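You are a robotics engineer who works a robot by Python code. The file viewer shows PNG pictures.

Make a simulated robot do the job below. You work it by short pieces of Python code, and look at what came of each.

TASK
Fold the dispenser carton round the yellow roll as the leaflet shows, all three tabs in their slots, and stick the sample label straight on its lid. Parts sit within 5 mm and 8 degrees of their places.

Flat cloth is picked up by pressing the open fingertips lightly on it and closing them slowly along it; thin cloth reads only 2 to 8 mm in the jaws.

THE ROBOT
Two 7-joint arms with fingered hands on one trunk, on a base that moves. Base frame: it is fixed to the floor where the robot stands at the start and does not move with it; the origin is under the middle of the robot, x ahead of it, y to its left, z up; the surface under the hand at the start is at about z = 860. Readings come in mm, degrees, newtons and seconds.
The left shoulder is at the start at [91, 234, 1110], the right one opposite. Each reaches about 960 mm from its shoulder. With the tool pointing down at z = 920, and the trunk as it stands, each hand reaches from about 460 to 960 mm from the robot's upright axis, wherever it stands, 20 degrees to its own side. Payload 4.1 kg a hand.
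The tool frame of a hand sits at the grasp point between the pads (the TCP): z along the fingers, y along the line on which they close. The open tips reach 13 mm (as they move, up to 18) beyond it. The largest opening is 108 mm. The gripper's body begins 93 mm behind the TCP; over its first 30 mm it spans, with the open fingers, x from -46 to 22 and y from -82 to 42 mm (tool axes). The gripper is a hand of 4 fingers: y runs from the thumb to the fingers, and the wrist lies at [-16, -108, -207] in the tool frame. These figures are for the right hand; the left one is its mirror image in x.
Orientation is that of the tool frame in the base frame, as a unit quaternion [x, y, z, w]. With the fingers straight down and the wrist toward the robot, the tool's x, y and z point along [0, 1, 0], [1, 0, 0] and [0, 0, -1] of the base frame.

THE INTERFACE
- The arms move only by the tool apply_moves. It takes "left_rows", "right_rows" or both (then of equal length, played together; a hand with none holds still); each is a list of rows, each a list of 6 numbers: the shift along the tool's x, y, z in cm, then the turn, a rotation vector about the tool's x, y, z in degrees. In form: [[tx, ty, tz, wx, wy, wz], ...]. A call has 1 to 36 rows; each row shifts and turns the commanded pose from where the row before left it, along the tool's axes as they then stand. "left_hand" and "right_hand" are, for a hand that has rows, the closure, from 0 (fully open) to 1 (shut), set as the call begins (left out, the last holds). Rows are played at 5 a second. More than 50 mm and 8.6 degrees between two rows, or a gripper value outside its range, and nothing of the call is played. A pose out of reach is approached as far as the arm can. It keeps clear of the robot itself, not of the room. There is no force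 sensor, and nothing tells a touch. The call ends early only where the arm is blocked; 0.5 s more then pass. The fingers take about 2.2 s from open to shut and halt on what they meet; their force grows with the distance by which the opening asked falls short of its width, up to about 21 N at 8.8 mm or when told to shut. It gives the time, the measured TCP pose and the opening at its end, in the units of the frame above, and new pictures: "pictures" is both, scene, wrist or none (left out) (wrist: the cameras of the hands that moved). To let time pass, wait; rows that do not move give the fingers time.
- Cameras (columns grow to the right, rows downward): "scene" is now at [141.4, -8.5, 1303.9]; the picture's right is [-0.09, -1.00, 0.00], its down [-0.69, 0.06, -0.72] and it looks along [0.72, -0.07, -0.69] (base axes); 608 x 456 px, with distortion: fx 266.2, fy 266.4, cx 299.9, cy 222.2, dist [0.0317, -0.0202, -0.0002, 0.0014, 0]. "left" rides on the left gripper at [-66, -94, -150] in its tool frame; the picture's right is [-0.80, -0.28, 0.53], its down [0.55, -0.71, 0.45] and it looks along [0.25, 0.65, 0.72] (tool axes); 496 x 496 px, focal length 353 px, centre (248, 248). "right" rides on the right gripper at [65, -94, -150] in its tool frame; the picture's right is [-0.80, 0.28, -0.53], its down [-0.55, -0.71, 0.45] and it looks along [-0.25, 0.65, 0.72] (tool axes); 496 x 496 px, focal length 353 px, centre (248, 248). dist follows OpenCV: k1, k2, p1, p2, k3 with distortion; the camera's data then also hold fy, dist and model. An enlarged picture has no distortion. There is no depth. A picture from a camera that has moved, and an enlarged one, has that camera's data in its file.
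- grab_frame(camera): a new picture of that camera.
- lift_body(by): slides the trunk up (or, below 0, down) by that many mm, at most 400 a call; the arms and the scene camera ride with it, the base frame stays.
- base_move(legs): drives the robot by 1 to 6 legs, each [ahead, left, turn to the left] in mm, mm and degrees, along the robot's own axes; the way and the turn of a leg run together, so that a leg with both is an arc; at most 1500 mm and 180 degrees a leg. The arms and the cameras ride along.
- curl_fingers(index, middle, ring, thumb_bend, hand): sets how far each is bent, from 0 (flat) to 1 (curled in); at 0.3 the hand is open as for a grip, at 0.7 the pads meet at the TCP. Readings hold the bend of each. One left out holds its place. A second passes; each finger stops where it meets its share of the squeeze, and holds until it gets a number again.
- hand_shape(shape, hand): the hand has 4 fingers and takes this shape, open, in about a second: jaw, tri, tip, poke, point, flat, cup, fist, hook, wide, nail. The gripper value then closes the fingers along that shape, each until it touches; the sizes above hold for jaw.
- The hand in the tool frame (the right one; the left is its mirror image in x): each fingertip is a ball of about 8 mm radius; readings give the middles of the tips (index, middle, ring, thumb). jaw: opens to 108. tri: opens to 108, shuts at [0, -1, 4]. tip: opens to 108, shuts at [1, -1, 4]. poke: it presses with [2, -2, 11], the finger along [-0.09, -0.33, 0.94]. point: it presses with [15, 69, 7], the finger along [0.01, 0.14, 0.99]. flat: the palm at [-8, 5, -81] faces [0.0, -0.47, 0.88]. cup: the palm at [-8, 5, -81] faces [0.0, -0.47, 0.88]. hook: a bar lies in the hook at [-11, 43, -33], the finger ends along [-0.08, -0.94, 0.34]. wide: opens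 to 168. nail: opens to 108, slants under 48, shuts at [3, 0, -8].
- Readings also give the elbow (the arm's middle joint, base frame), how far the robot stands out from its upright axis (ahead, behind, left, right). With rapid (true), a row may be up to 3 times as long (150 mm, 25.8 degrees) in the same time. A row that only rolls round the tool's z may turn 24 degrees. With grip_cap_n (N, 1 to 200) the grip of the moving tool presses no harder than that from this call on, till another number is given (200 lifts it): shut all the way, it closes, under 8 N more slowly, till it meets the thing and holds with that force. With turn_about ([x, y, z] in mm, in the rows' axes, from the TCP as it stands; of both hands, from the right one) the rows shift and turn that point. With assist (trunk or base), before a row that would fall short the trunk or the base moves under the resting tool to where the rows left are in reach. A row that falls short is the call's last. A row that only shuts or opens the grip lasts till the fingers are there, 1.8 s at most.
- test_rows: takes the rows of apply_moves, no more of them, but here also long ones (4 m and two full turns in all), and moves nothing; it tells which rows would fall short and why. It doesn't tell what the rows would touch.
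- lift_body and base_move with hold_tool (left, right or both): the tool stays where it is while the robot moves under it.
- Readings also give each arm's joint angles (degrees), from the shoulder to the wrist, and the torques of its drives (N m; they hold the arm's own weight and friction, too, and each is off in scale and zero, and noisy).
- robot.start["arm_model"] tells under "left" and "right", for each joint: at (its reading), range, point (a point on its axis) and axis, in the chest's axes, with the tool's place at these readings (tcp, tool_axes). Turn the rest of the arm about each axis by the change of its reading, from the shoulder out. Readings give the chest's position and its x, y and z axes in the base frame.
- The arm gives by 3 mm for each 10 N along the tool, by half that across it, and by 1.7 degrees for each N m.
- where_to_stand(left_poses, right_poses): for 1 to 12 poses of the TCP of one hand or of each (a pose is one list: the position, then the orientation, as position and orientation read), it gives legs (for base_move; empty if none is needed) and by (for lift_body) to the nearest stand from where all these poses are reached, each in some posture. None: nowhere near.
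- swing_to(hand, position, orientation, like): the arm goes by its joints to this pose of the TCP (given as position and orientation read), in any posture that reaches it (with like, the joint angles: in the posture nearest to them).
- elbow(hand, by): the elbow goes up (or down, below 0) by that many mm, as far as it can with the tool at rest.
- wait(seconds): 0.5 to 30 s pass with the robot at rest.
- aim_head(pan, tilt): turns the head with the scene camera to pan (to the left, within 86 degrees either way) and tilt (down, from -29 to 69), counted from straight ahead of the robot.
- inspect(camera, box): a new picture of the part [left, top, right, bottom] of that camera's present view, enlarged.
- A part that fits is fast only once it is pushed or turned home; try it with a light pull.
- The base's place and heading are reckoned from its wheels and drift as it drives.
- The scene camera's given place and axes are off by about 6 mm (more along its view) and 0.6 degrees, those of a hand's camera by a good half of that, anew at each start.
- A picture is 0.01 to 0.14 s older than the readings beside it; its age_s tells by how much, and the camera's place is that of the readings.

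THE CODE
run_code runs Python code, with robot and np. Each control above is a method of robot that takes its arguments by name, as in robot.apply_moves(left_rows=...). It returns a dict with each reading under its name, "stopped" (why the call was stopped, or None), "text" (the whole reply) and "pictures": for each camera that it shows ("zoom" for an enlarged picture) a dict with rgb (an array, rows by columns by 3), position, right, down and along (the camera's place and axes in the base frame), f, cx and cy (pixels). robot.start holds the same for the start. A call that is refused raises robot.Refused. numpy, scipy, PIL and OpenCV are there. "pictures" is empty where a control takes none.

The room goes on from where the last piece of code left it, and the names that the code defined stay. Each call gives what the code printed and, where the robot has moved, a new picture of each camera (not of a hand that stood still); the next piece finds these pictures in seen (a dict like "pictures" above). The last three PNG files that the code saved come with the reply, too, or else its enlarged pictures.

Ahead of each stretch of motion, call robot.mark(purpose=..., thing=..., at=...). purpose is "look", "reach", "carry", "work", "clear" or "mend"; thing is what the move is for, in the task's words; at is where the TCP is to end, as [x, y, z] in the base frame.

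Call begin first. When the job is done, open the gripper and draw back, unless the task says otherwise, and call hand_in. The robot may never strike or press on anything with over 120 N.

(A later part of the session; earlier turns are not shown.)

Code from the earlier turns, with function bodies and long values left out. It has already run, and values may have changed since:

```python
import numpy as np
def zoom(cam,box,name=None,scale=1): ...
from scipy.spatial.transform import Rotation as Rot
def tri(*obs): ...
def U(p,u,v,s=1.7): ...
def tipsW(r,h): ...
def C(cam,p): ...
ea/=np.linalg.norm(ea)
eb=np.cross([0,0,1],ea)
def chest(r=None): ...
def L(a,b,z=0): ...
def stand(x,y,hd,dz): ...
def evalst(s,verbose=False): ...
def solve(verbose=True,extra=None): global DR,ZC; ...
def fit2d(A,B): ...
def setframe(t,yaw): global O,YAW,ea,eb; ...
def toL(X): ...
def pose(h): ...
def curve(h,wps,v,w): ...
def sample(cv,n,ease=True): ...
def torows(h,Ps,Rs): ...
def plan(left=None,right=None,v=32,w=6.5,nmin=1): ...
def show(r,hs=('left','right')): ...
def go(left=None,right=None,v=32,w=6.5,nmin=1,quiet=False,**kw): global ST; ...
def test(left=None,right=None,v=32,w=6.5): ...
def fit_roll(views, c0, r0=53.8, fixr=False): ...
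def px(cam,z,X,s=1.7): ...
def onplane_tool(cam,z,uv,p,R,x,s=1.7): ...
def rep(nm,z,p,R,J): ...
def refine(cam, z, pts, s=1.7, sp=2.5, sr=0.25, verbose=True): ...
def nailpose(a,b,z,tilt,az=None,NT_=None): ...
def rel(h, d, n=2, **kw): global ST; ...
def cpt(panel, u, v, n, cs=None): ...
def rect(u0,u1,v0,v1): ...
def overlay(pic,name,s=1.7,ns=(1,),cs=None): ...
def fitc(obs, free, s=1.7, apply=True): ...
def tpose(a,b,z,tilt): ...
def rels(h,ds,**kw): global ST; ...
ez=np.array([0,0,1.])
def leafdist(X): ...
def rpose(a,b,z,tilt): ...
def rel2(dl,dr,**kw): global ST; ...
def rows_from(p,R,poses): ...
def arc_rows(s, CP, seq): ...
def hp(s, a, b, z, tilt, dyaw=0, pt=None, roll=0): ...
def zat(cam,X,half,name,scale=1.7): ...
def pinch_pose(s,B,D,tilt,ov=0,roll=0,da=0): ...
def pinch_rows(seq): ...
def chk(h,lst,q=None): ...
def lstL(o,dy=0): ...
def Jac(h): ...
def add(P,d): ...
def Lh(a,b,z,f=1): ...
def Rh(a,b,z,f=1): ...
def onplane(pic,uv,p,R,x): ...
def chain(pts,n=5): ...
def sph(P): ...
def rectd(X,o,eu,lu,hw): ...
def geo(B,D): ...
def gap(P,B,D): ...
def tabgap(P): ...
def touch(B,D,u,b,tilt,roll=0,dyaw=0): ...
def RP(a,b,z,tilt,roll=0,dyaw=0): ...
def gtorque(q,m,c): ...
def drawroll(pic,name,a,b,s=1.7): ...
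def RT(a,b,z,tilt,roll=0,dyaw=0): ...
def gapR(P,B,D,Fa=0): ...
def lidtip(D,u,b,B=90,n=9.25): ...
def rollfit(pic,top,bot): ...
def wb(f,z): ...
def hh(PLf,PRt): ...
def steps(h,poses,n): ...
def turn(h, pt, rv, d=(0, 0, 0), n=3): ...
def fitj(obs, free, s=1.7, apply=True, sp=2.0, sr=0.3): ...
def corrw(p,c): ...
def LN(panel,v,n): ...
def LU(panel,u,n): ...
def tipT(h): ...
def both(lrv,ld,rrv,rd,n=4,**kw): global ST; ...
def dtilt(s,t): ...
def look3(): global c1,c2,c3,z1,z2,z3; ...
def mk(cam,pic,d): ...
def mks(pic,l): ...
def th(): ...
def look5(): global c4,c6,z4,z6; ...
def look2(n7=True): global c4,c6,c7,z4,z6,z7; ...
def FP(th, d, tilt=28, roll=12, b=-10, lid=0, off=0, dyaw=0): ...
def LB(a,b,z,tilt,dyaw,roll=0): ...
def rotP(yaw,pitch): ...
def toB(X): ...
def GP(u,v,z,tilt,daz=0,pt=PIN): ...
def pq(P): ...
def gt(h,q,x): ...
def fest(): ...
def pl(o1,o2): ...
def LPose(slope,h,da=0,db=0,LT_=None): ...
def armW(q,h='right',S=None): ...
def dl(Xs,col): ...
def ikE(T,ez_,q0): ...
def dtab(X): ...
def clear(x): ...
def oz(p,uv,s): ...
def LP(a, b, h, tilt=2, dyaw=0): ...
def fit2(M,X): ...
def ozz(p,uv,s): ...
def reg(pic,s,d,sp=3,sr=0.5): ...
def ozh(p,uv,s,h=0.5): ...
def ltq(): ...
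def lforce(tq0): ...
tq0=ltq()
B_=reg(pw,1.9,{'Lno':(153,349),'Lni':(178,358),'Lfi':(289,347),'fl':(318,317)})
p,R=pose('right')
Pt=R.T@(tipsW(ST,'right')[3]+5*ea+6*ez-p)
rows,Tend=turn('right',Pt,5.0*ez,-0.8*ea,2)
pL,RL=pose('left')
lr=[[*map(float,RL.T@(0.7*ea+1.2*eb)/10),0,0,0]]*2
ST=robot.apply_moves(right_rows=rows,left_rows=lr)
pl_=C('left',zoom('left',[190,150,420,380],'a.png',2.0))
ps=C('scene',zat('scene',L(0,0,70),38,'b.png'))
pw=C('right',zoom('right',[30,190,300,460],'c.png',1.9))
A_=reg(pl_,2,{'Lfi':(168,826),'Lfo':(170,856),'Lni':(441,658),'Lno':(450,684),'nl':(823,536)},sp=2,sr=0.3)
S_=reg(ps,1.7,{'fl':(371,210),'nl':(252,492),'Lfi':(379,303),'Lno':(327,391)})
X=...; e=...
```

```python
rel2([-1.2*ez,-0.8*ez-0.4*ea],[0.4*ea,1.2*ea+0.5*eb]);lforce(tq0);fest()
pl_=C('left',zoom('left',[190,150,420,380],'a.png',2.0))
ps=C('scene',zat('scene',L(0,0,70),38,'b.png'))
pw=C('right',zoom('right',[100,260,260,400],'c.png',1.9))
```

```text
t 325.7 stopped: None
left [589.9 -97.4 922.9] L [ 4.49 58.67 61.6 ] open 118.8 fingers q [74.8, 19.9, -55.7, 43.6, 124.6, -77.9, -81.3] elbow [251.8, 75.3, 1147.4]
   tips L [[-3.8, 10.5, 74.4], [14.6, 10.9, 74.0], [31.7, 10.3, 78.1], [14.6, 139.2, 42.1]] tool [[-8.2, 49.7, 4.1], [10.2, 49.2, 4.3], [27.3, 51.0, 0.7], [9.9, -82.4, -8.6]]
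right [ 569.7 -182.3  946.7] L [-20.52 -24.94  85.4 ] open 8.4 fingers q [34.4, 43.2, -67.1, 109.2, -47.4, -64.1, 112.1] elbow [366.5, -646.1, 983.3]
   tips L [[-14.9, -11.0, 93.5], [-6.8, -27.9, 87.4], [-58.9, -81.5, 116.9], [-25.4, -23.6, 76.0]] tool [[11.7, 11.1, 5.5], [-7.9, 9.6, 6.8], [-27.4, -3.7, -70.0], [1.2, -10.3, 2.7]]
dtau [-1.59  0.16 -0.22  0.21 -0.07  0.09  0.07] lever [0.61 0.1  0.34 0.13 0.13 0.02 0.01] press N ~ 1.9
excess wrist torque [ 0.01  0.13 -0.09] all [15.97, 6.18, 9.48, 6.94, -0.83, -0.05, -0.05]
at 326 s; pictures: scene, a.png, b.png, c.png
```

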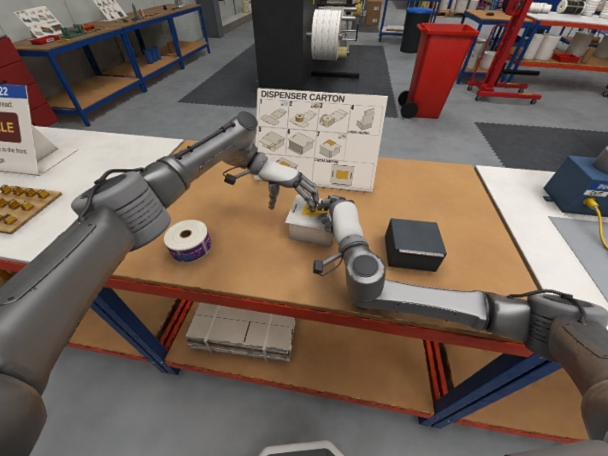

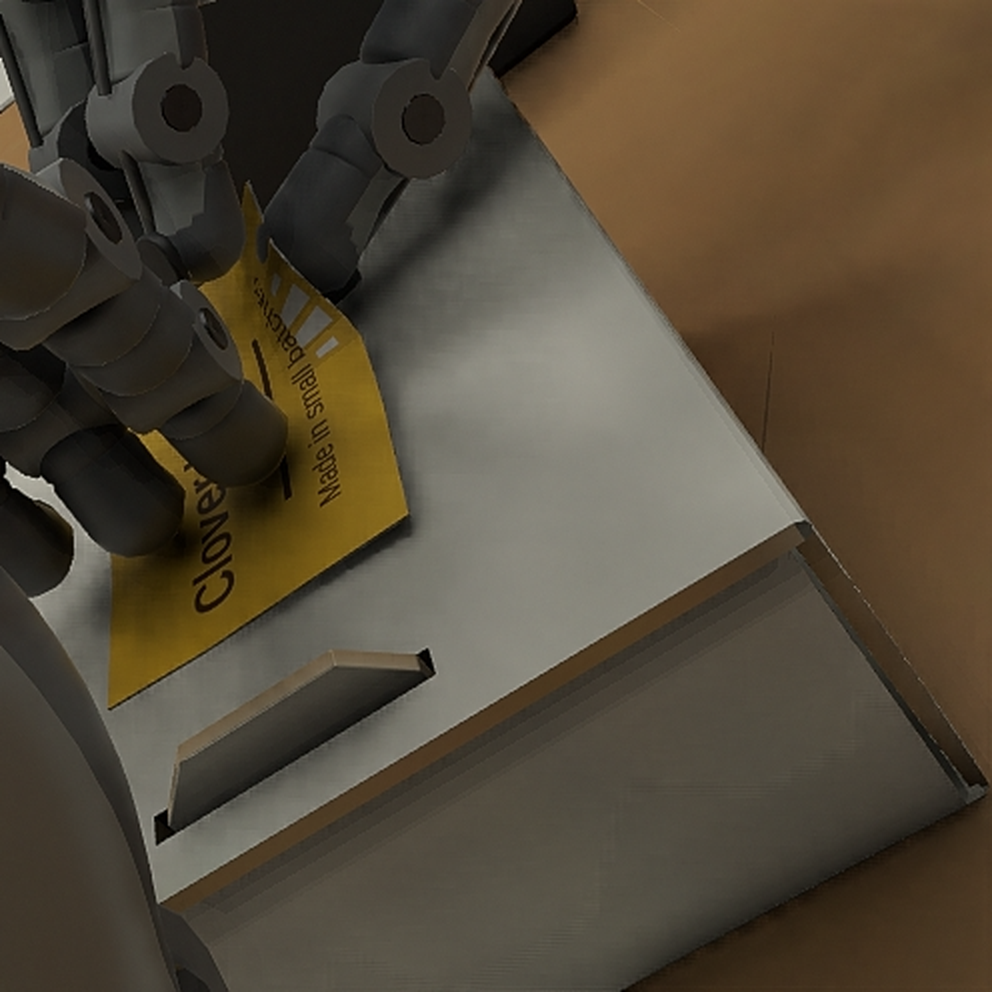

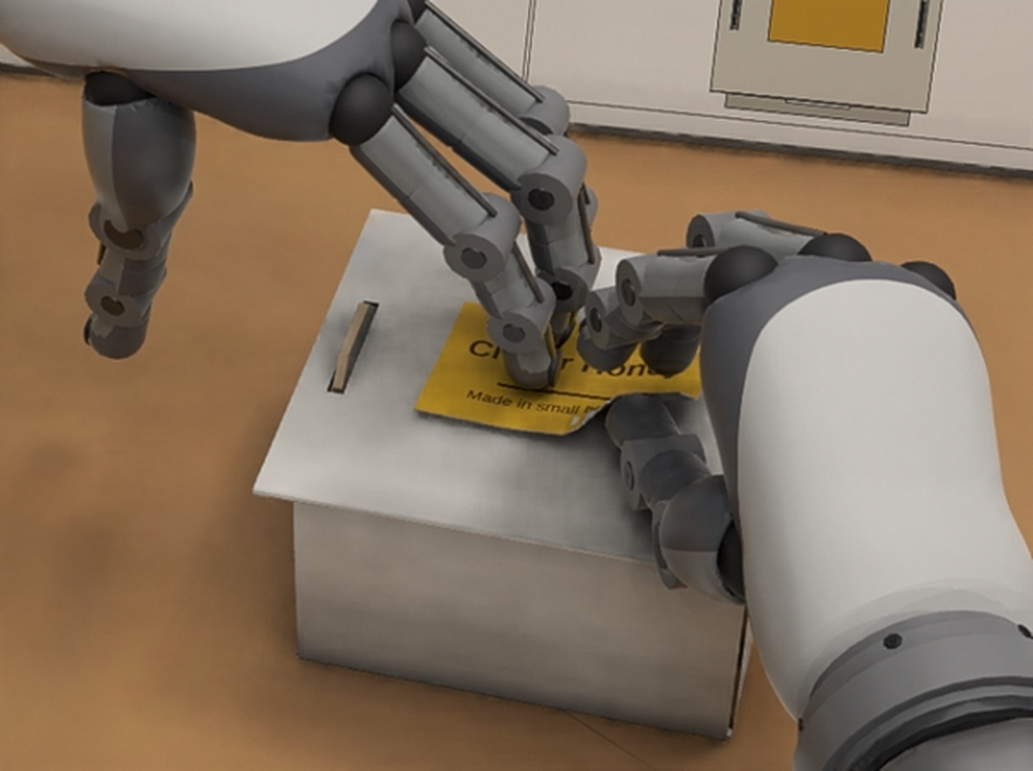

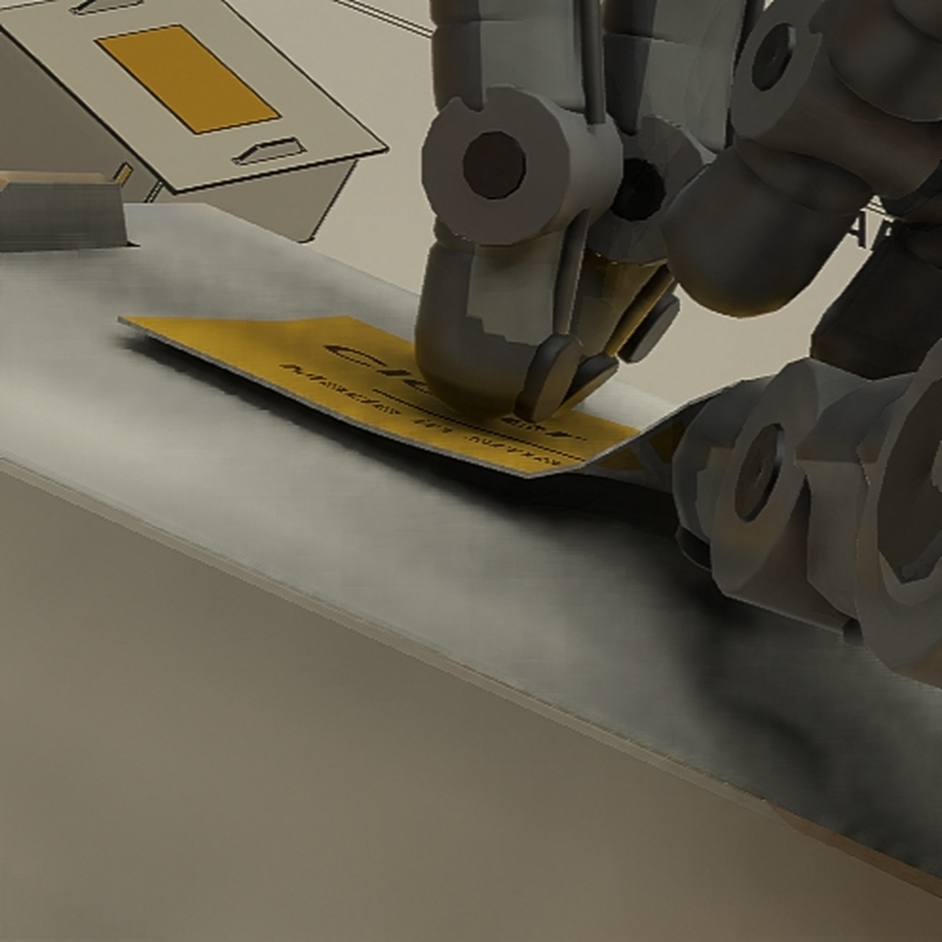

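```python
A_=reg(pl_,2,{'Lfi':(154,816),'Lfo':(156,845),'Lni':(427,647),'Lno':(436,672),'nl':(805,522)},sp=2,sr=0.3)
S_=reg(ps,1.7,{'fl':(371,210),'nl':(252,492),'Lfi':(379,303),'Lno':(327,391)})
for nm,a,b in [('fl',(108,710),(464,302)),('nl',(410,514),(415,408))]:
    X,e=tri(U(A_,*a,2),U(S_,*b));print(nm,np.round(toL(X),1),np.round(e,2))
print('far',ozh(A_,(112,620),2),ozh(A_,(112,560),2,1),'near',ozh(S_,(415,408),1.7,2),ozh(S_,(562,435),1.7,2.5))
```

```text
reg [ 0.17 -1.35  0.24  0.13  0.25  0.46] rms px 1.96
reg [ 2.01  0.05 -0.66  0.12  0.09 -0.12] rms px 1.59
fl [27.2 35.4 64. ] [0.14 0.14]
nl [-22.4  37.5  66.1] [0.39 0.39]
far [25.8 17.7] [25.3  4.3] near [-21.5  37.6] [-22.6  -3.6]
at 326 s; pictures: none, as the robot has not moved
```

```python
p,R=pose('left')
robot.mark(purpose='work',thing='sample label',at=[float(x) for x in p-2*ez])
rel2([-2.2*ez+0.3*eb,-2.2*ez+0.3*eb,-2*ez,0*ez],None);lforce(tq0);fest()
pl_=C('left',zoom('left',[190,150,420,380],'a.png',2.0))
ps=C('scene',zat('scene',L(0,0,70),38,'b.png'))
pw=C('right',zoom('right',[100,260,260,400],'c.png',1.9))
```

```text
t 327.0 stopped: None
left [589.3 -97.4 921.4] L [ 3.89 58.71 60.1 ] open 117.9 fingers q [74.4, 19.6, -55.0, 42.9, 124.8, -78.0, -82.1] elbow [252.1, 72.5, 1144.6]
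   tips L [[-5.2, 11.2, 73.2], [13.3, 10.8, 72.5], [31.2, 10.7, 77.4], [13.8, 138.9, 39.3]] tool [[-9.1, 49.1, 4.4], [9.4, 49.2, 5.2], [27.3, 51.0, 0.7], [9.9, -82.4, -8.6]]
dtau [-7.35 -1.5  -3.85 -0.13 -1.2  -0.32 -0.04] lever [0.61 0.1  0.34 0.13 0.14 0.02 0.01] press N ~ 11.5
excess wrist torque [-0.28 -0.01 -0.1 ] all [15.86, 6.51, 9.72, 7.43, -1.12, -0.19, -0.06]
at 327 s; pictures: scene, a.png, b.png, c.png
```

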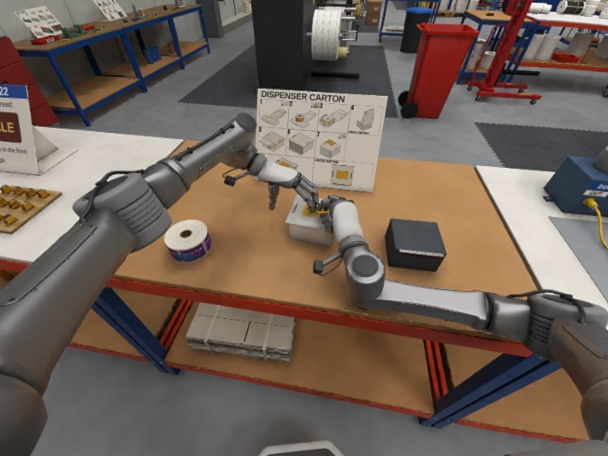

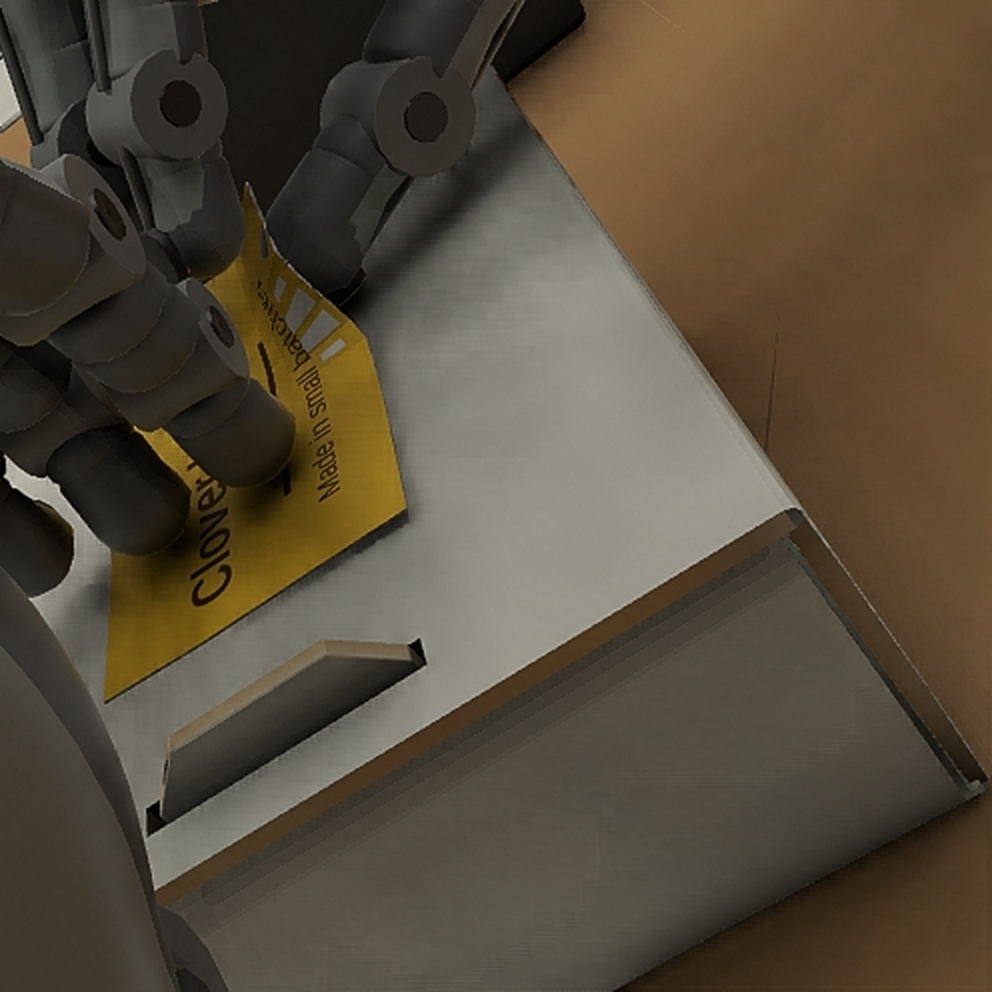

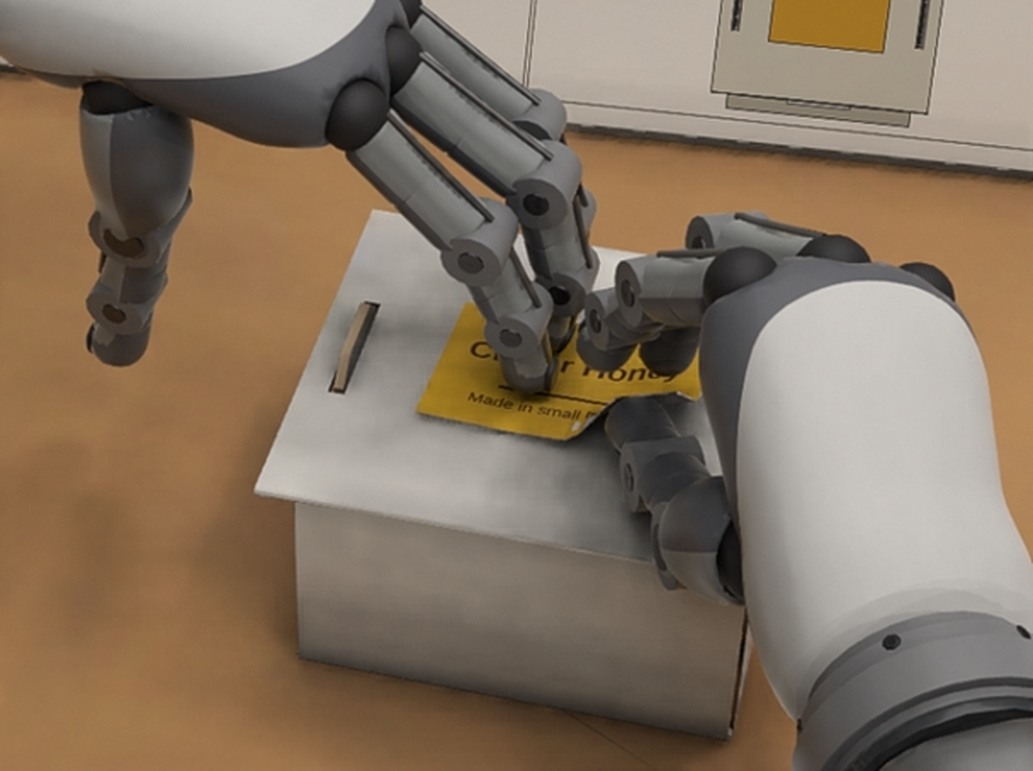

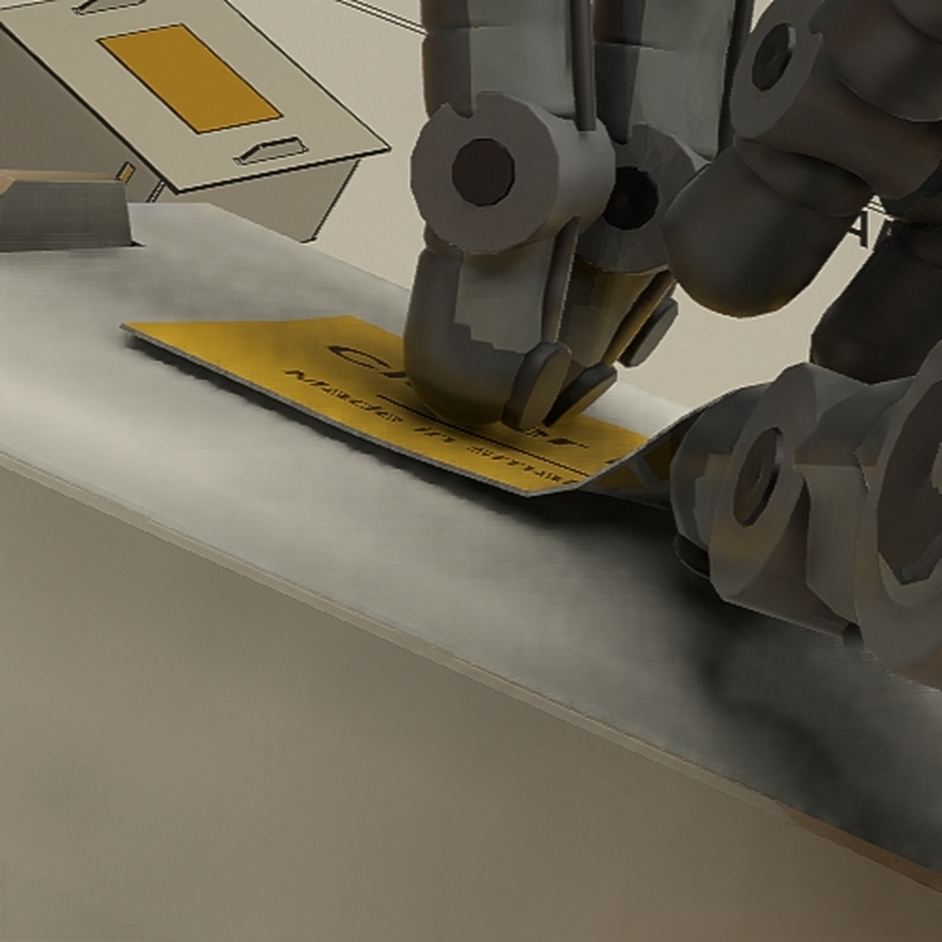

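```python
rows,Tend=turn('left',np.array([9.4,49.2,5.2]),-2.4*eb,-2.2*ez,2)
ST=robot.apply_moves(left_rows=rows+[[0]*6]);show(ST,['left']);lforce(tq0)
pw=C('right',zoom('right',[100,260,260,400],'b.png',1.9))
p,R=pose('right');dd=-0.65*ea-0.76*eb
robot.mark(purpose='clear',thing='sample label',at=[float(x) for x in p+8*dd])
rel2(None,[2.5*dd,2.5*dd+0.3*ez,3*dd+0.3*ez]);lforce(tq0);fest()
pl_=C('left',zoom('left',[190,150,420,380],'a.png',2.0))
pw=C('right',zoom('right',[80,250,260,410],'c.png',1.9))
```

```text
t 328.1 stopped: None
left [587.4 -98.1 919.3] L [ 1.95 58.12 58.  ] open 118.5 fingers q [73.2, 21.1, -54.9, 46.5, 124.5, -75.7, -82.8] elbow [247.3, 85.5, 1138.8]
   tips L [[-8.0, 11.0, 69.9], [10.8, 10.3, 71.1], [28.4, 10.2, 76.7], [12.8, 138.2, 37.2]] tool [[-9.4, 48.4, 5.2], [9.4, 49.2, 5.2], [27.3, 51.0, 0.7], [9.9, -82.4, -8.6]]
dtau [-9.53 -2.67 -4.97 -0.81 -1.72 -0.72 -0.01] lever [0.61 0.1  0.35 0.14 0.13 0.02 0.01] press N ~ 15.1
t 329.9 stopped: None
right [ 564.5 -187.8  947.1] L [-26.02 -30.13  85.8 ] open 11.0 fingers q [33.4, 43.9, -67.0, 110.4, -47.9, -64.2, 112.0] elbow [362.8, -650.1, 983.0]
   tips L [[-17.2, -19.3, 96.5], [-6.5, -34.4, 92.9], [-64.4, -86.7, 117.3], [-30.5, -27.8, 76.3]] tool [[8.2, 14.8, 4.8], [-10.3, 17.0, 7.2], [-27.4, -3.7, -70.0], [1.9, -10.0, 3.5]]
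dtau [-6.33 -1.98 -3.34 -0.33 -1.29 -0.19  0.11] lever [0.61 0.1  0.35 0.14 0.13 0.02 0.01] press N ~ 10.1
excess wrist torque [ 0.   -0.05 -0.18] all [15.01, 7.44, 9.18, 7.45, -0.84, -0.23, -0.14]
at 330 s; pictures: scene, right, left, b.png, a.png, c.png
```

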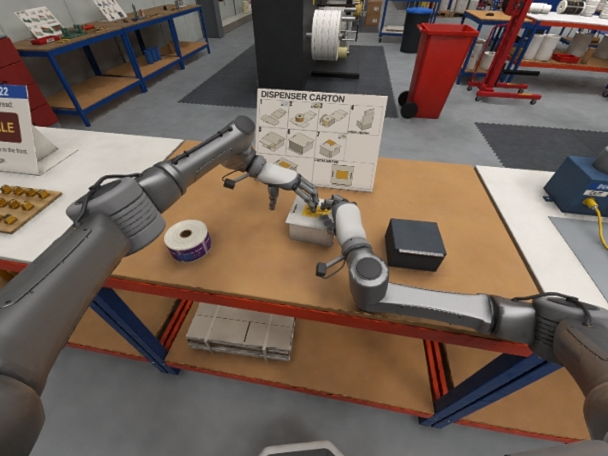

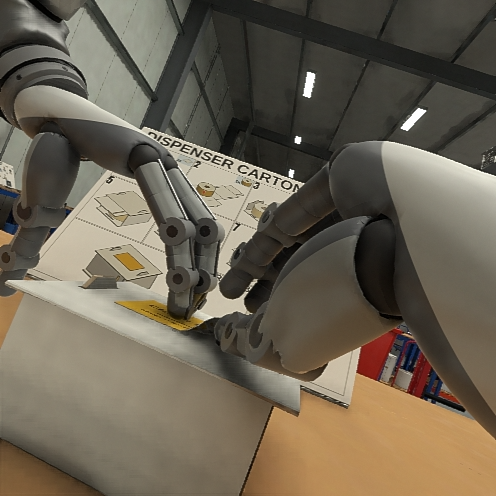

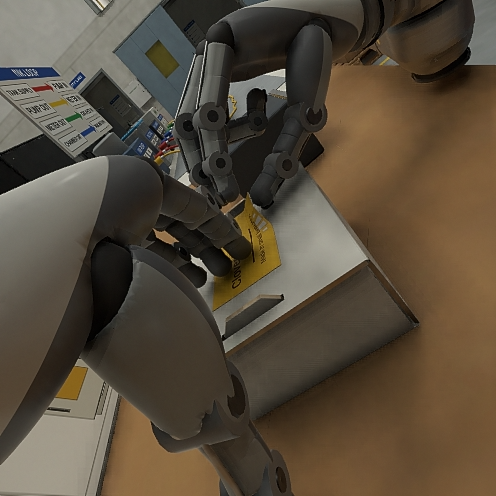

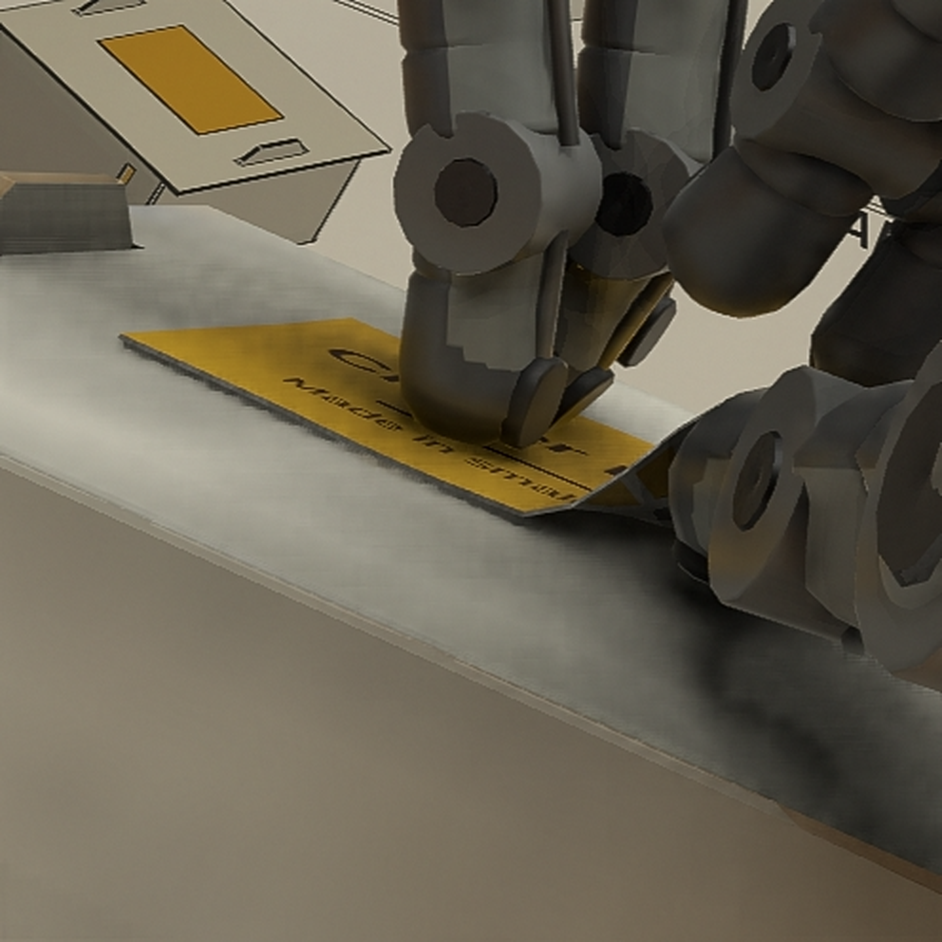

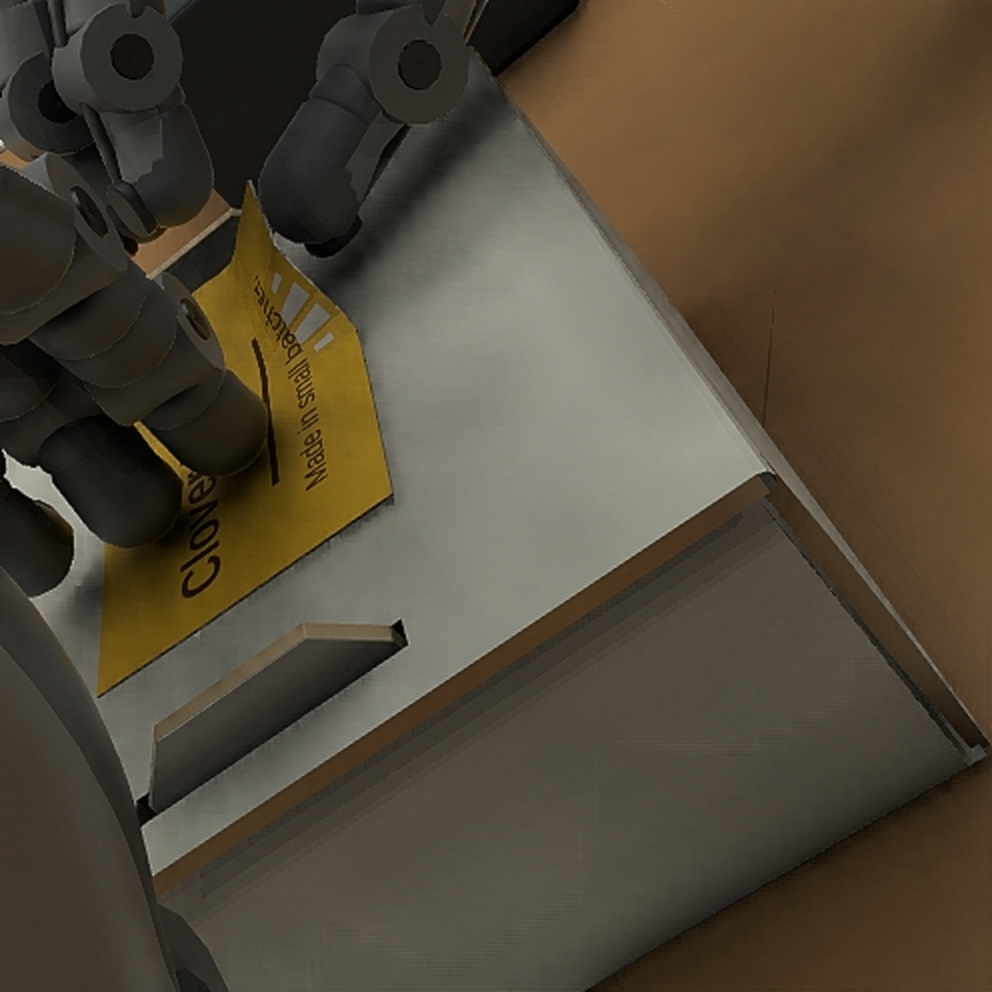

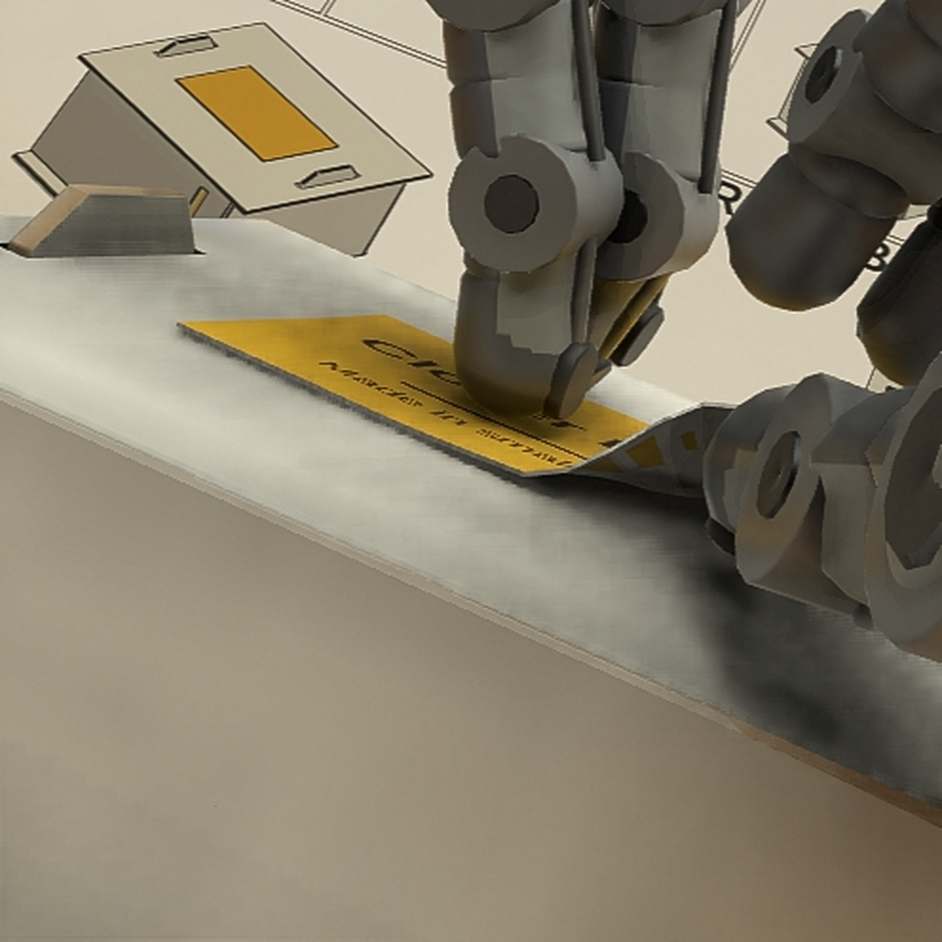

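```python
p,R=pose('right')
robot.mark(purpose='clear',thing='sample label',at=[float(x) for x in p-18*ea-12*eb+5*ez])
rel2(None,[-4*ea-3.5*eb+0.5*ez,-6*ea-4*eb+1.5*ez,-8*ea-4.5*eb+3*ez]);lforce(tq0);fest()
pl_=C('left',zoom('left',[190,150,420,380],'a.png',2.0))
ps=C('scene',zat('scene',L(0,0,70),38,'b.png'))
pw=C('right',zoom('right',[80,250,260,410],'c.png',1.9))
```

```text
t 331.0 stopped: None
right [ 547.5 -201.1  952.2] L [-43.75 -42.44  90.9 ] open 10.5 fingers q [32.0, 45.5, -67.5, 114.1, -48.5, -66.0, 111.1] elbow [356.7, -668.9, 986.4]
   tips L [[-36.1, -30.9, 101.8], [-28.4, -48.3, 97.6], [-82.2, -99.0, 122.4], [-48.2, -40.1, 81.4]] tool [[9.4, 14.3, 4.2], [-10.1, 14.1, 3.9], [-27.4, -3.7, -70.0], [1.9, -10.0, 3.5]]
dtau [-8.01 -2.19 -4.54  0.19 -1.46 -0.22 -0.01] lever [0.61 0.1  0.35 0.14 0.13 0.02 0.01] press N ~ 12.7
excess wrist torque [-0.02 -0.03 -0.17] all [14.62, 6.94, 9.26, 7.59, -0.89, -0.2, -0.13]
at 331 s; pictures: scene, right, left, a.png, b.png, c.png
```

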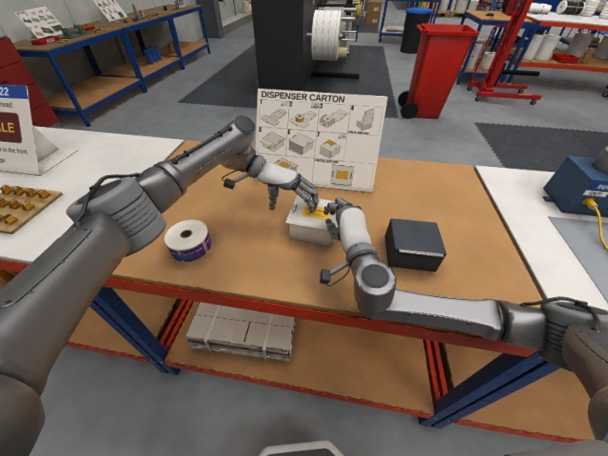

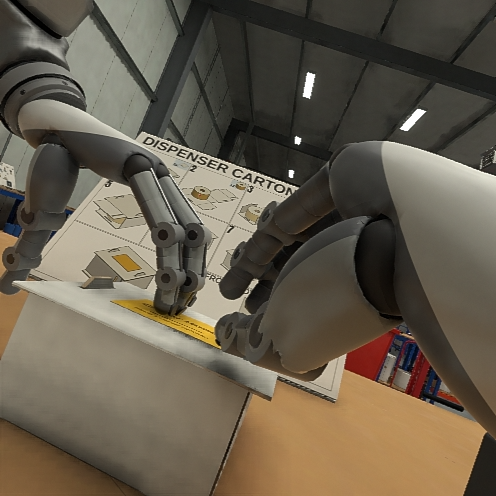

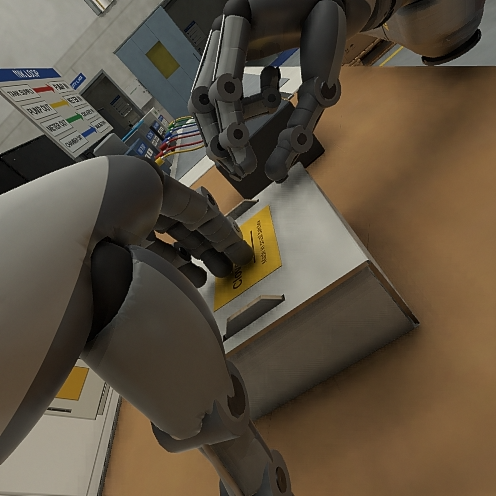

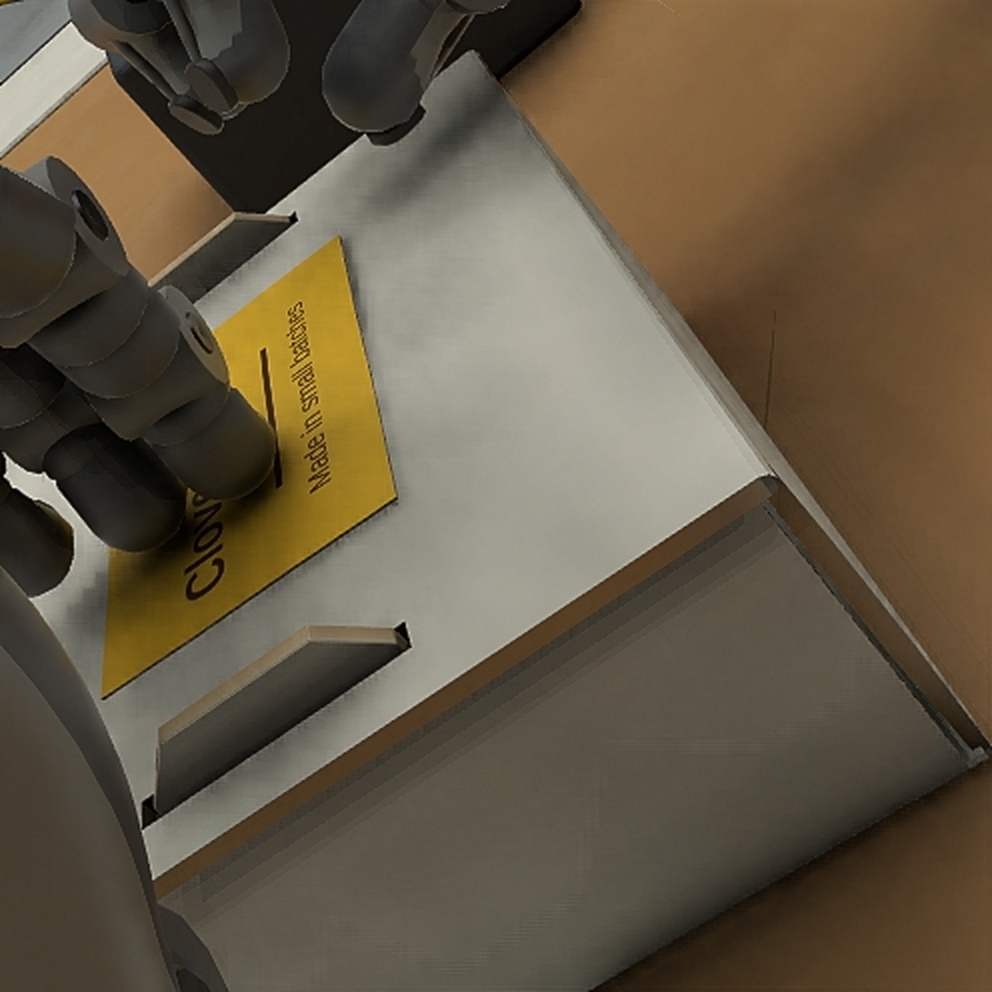

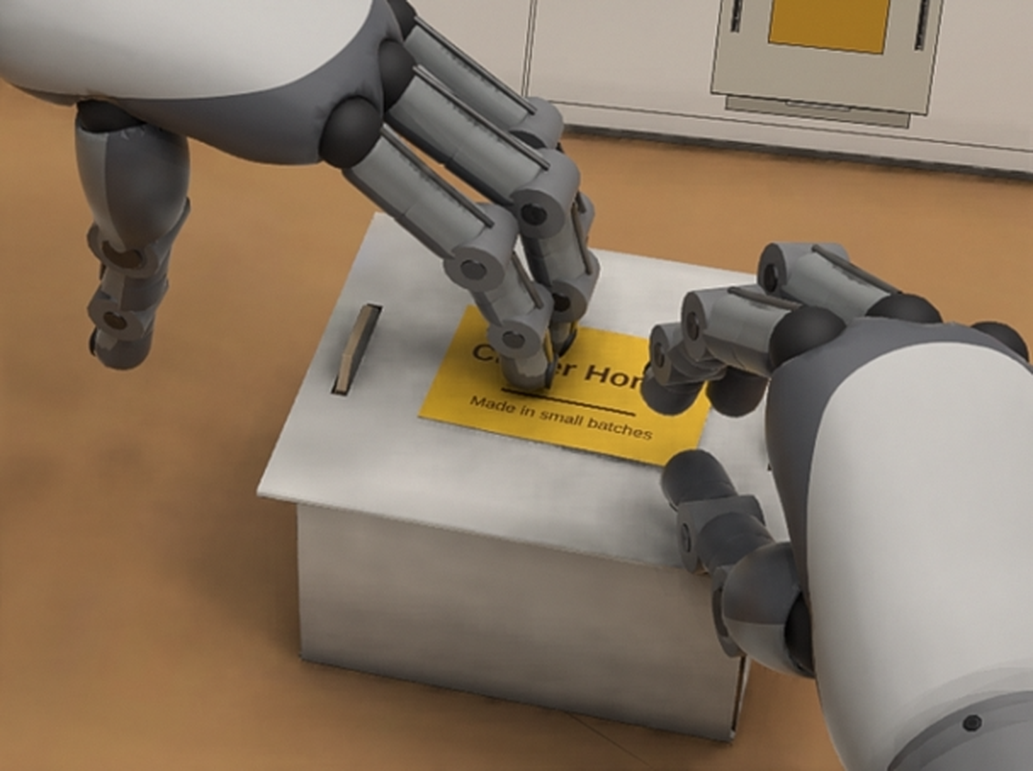

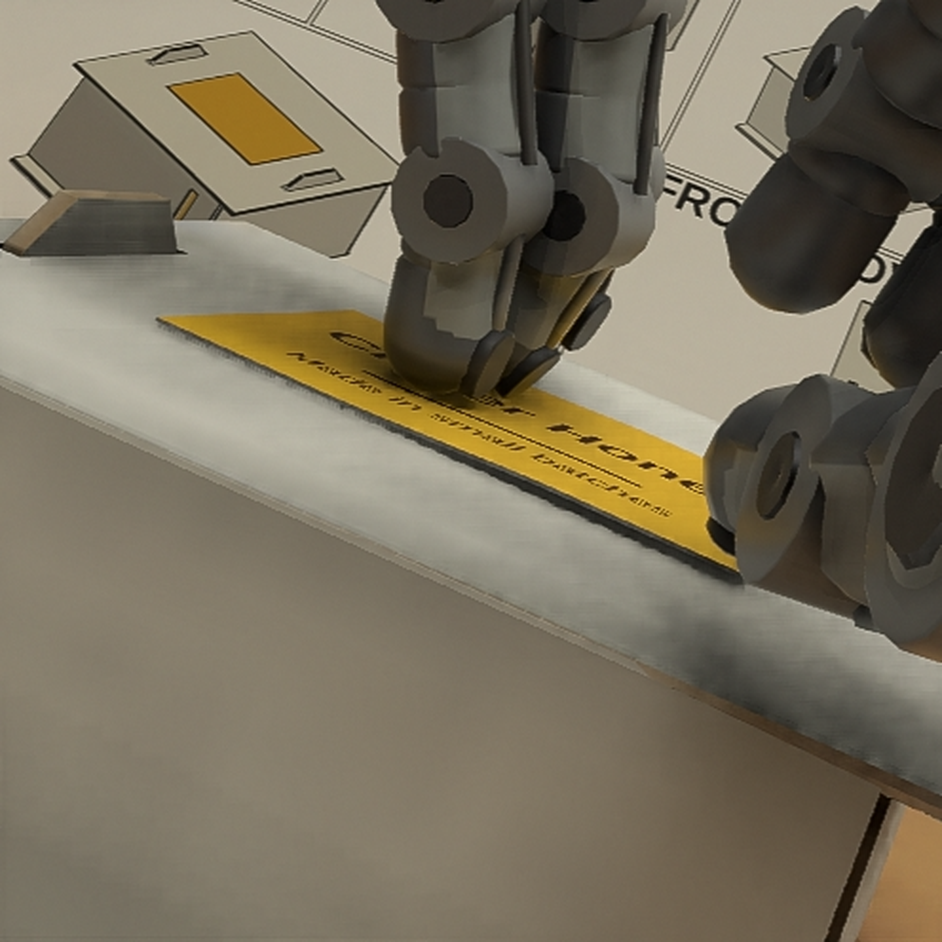

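```python
A_=reg(pl_,2,{'Lfi':(141,803),'Lfo':(144,830),'Lni':(403,622),'Lno':(412,646),'nl':(773,476),'Rno':(296,212),'nr':(474,50)},sp=3,sr=0.5)
S_=reg(ps,1.7,{'fl':(375,212),'nl':(256,494),'Lfi':(382,305),'Lno':(331,393)})
print('left fl',ozh(A_,(103,699),2),'nl',ozh(A_,(398,497),2),'nr',ozh(A_,(340,237),2,1.5),'scene fl',ozh(S_,(468,305),1.7),'nl',ozh(S_,(418,416),1.7),'far',ozh(S_,(645,339),1.7,1.2),'near',ozh(S_,(660,464),1.7,1.2))
def dab(a,b,droll=0,right=None,extra=0):
    global ST
    p,R=pose('left');ti=toL(tipsW(ST,'left'))[0];d=(a-ti[0])*ea+(b-ti[1])*eb
    pt=np.array([0.5,49.2,4.5]);X=p+R@pt;ps_=[]
    for f,z in ((0,6.5),(0.2,11.5),(0.8,11.5),(1,6.5),(1,2-extra),(1,-extra),(1,-extra)):
        R2=Rot.from_rotvec(np.radians(droll*f)*eb).as_matrix()@R;ps_.append((X+d*f+z*ez-R2@pt,R2))
    kw={'left_rows':rows_from(p,R,ps_)}
    if right is not None:
        pr,Rr=pose('right');kw['right_rows']=[[*map(float,Rr.T@(right*w)/10),0,0,0] for w in (.15,.25,.27,.2,.1,.03,0)]
    robot.mark(purpose='work',thing='sample label',at=[float(x) for x in ps_[-1][0]])
    ST=robot.apply_moves(**kw);show(ST,['left']+(['right'] if right is not None else []));lforce(tq0)
dab(-17,-1,0,right=-45*ea-30*eb+30*ez)
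pl_=C('left',zoom('left',[170,160,400,390],'a.png',2.0))
ps=C('scene',zat('scene',L(0,0,70),38,'b.png'))
pw=C('right',zat('right',L(0,0,70),75,'c.png',1.9))
```

```text
reg [ 1.29  0.38  0.18 -0.15  0.44  0.2 ] rms px 2.38
reg [ 2.48  0.25 -0.54  0.18  0.12 -0.09] rms px 1.57
left fl [26.1 35.9] nl [-22.9  37. ] nr [-26.5 -37.7] scene fl [26.6 35.1] nl [-22.3  37.5] far [ 23.8 -16.8] near [-25.4 -30.2]
t 332.9 stopped: None
left [ 577.9 -111.3  919.1] L [-8.29 45.48 57.8 ] open 117.9 fingers q [71.9, 23.6, -57.2, 54.2, 125.3, -71.5, -79.5] elbow [235.7, 100.1, 1136.1]
   tips L [[-16.6, -0.6, 70.5], [-0.1, -2.1, 71.8], [18.3, -2.4, 76.4], [2.4, 125.6, 37.2]] tool [[-7.8, 47.7, 4.1], [8.7, 49.3, 4.1], [27.3, 51.0, 0.7], [9.9, -82.4, -8.6]]
right [ 503.9 -236.   982.7] L [-89.27 -74.8  121.4 ] open 10.5 fingers q [28.7, 49.4, -67.3, 125.8, -48.3, -71.2, 106.0] elbow [342.0, -698.0, 993.3]
   tips L [[-81.6, -63.2, 132.3], [-73.9, -80.6, 128.1], [-127.6, -131.4, 152.9], [-93.8, -72.5, 111.9]] tool [[9.4, 14.3, 4.2], [-10.1, 14.1, 3.9], [-27.4, -3.7, -70.0], [1.9, -10.0, 3.5]]
dtau [-9.72 -0.81 -4.56  0.04 -1.5  -0.77 -0.06] lever [0.59 0.08 0.38 0.13 0.13 0.03 0.01] press N ~ 14.4
at 333 s; pictures: scene, right, left, a.png, b.png, c.png
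```

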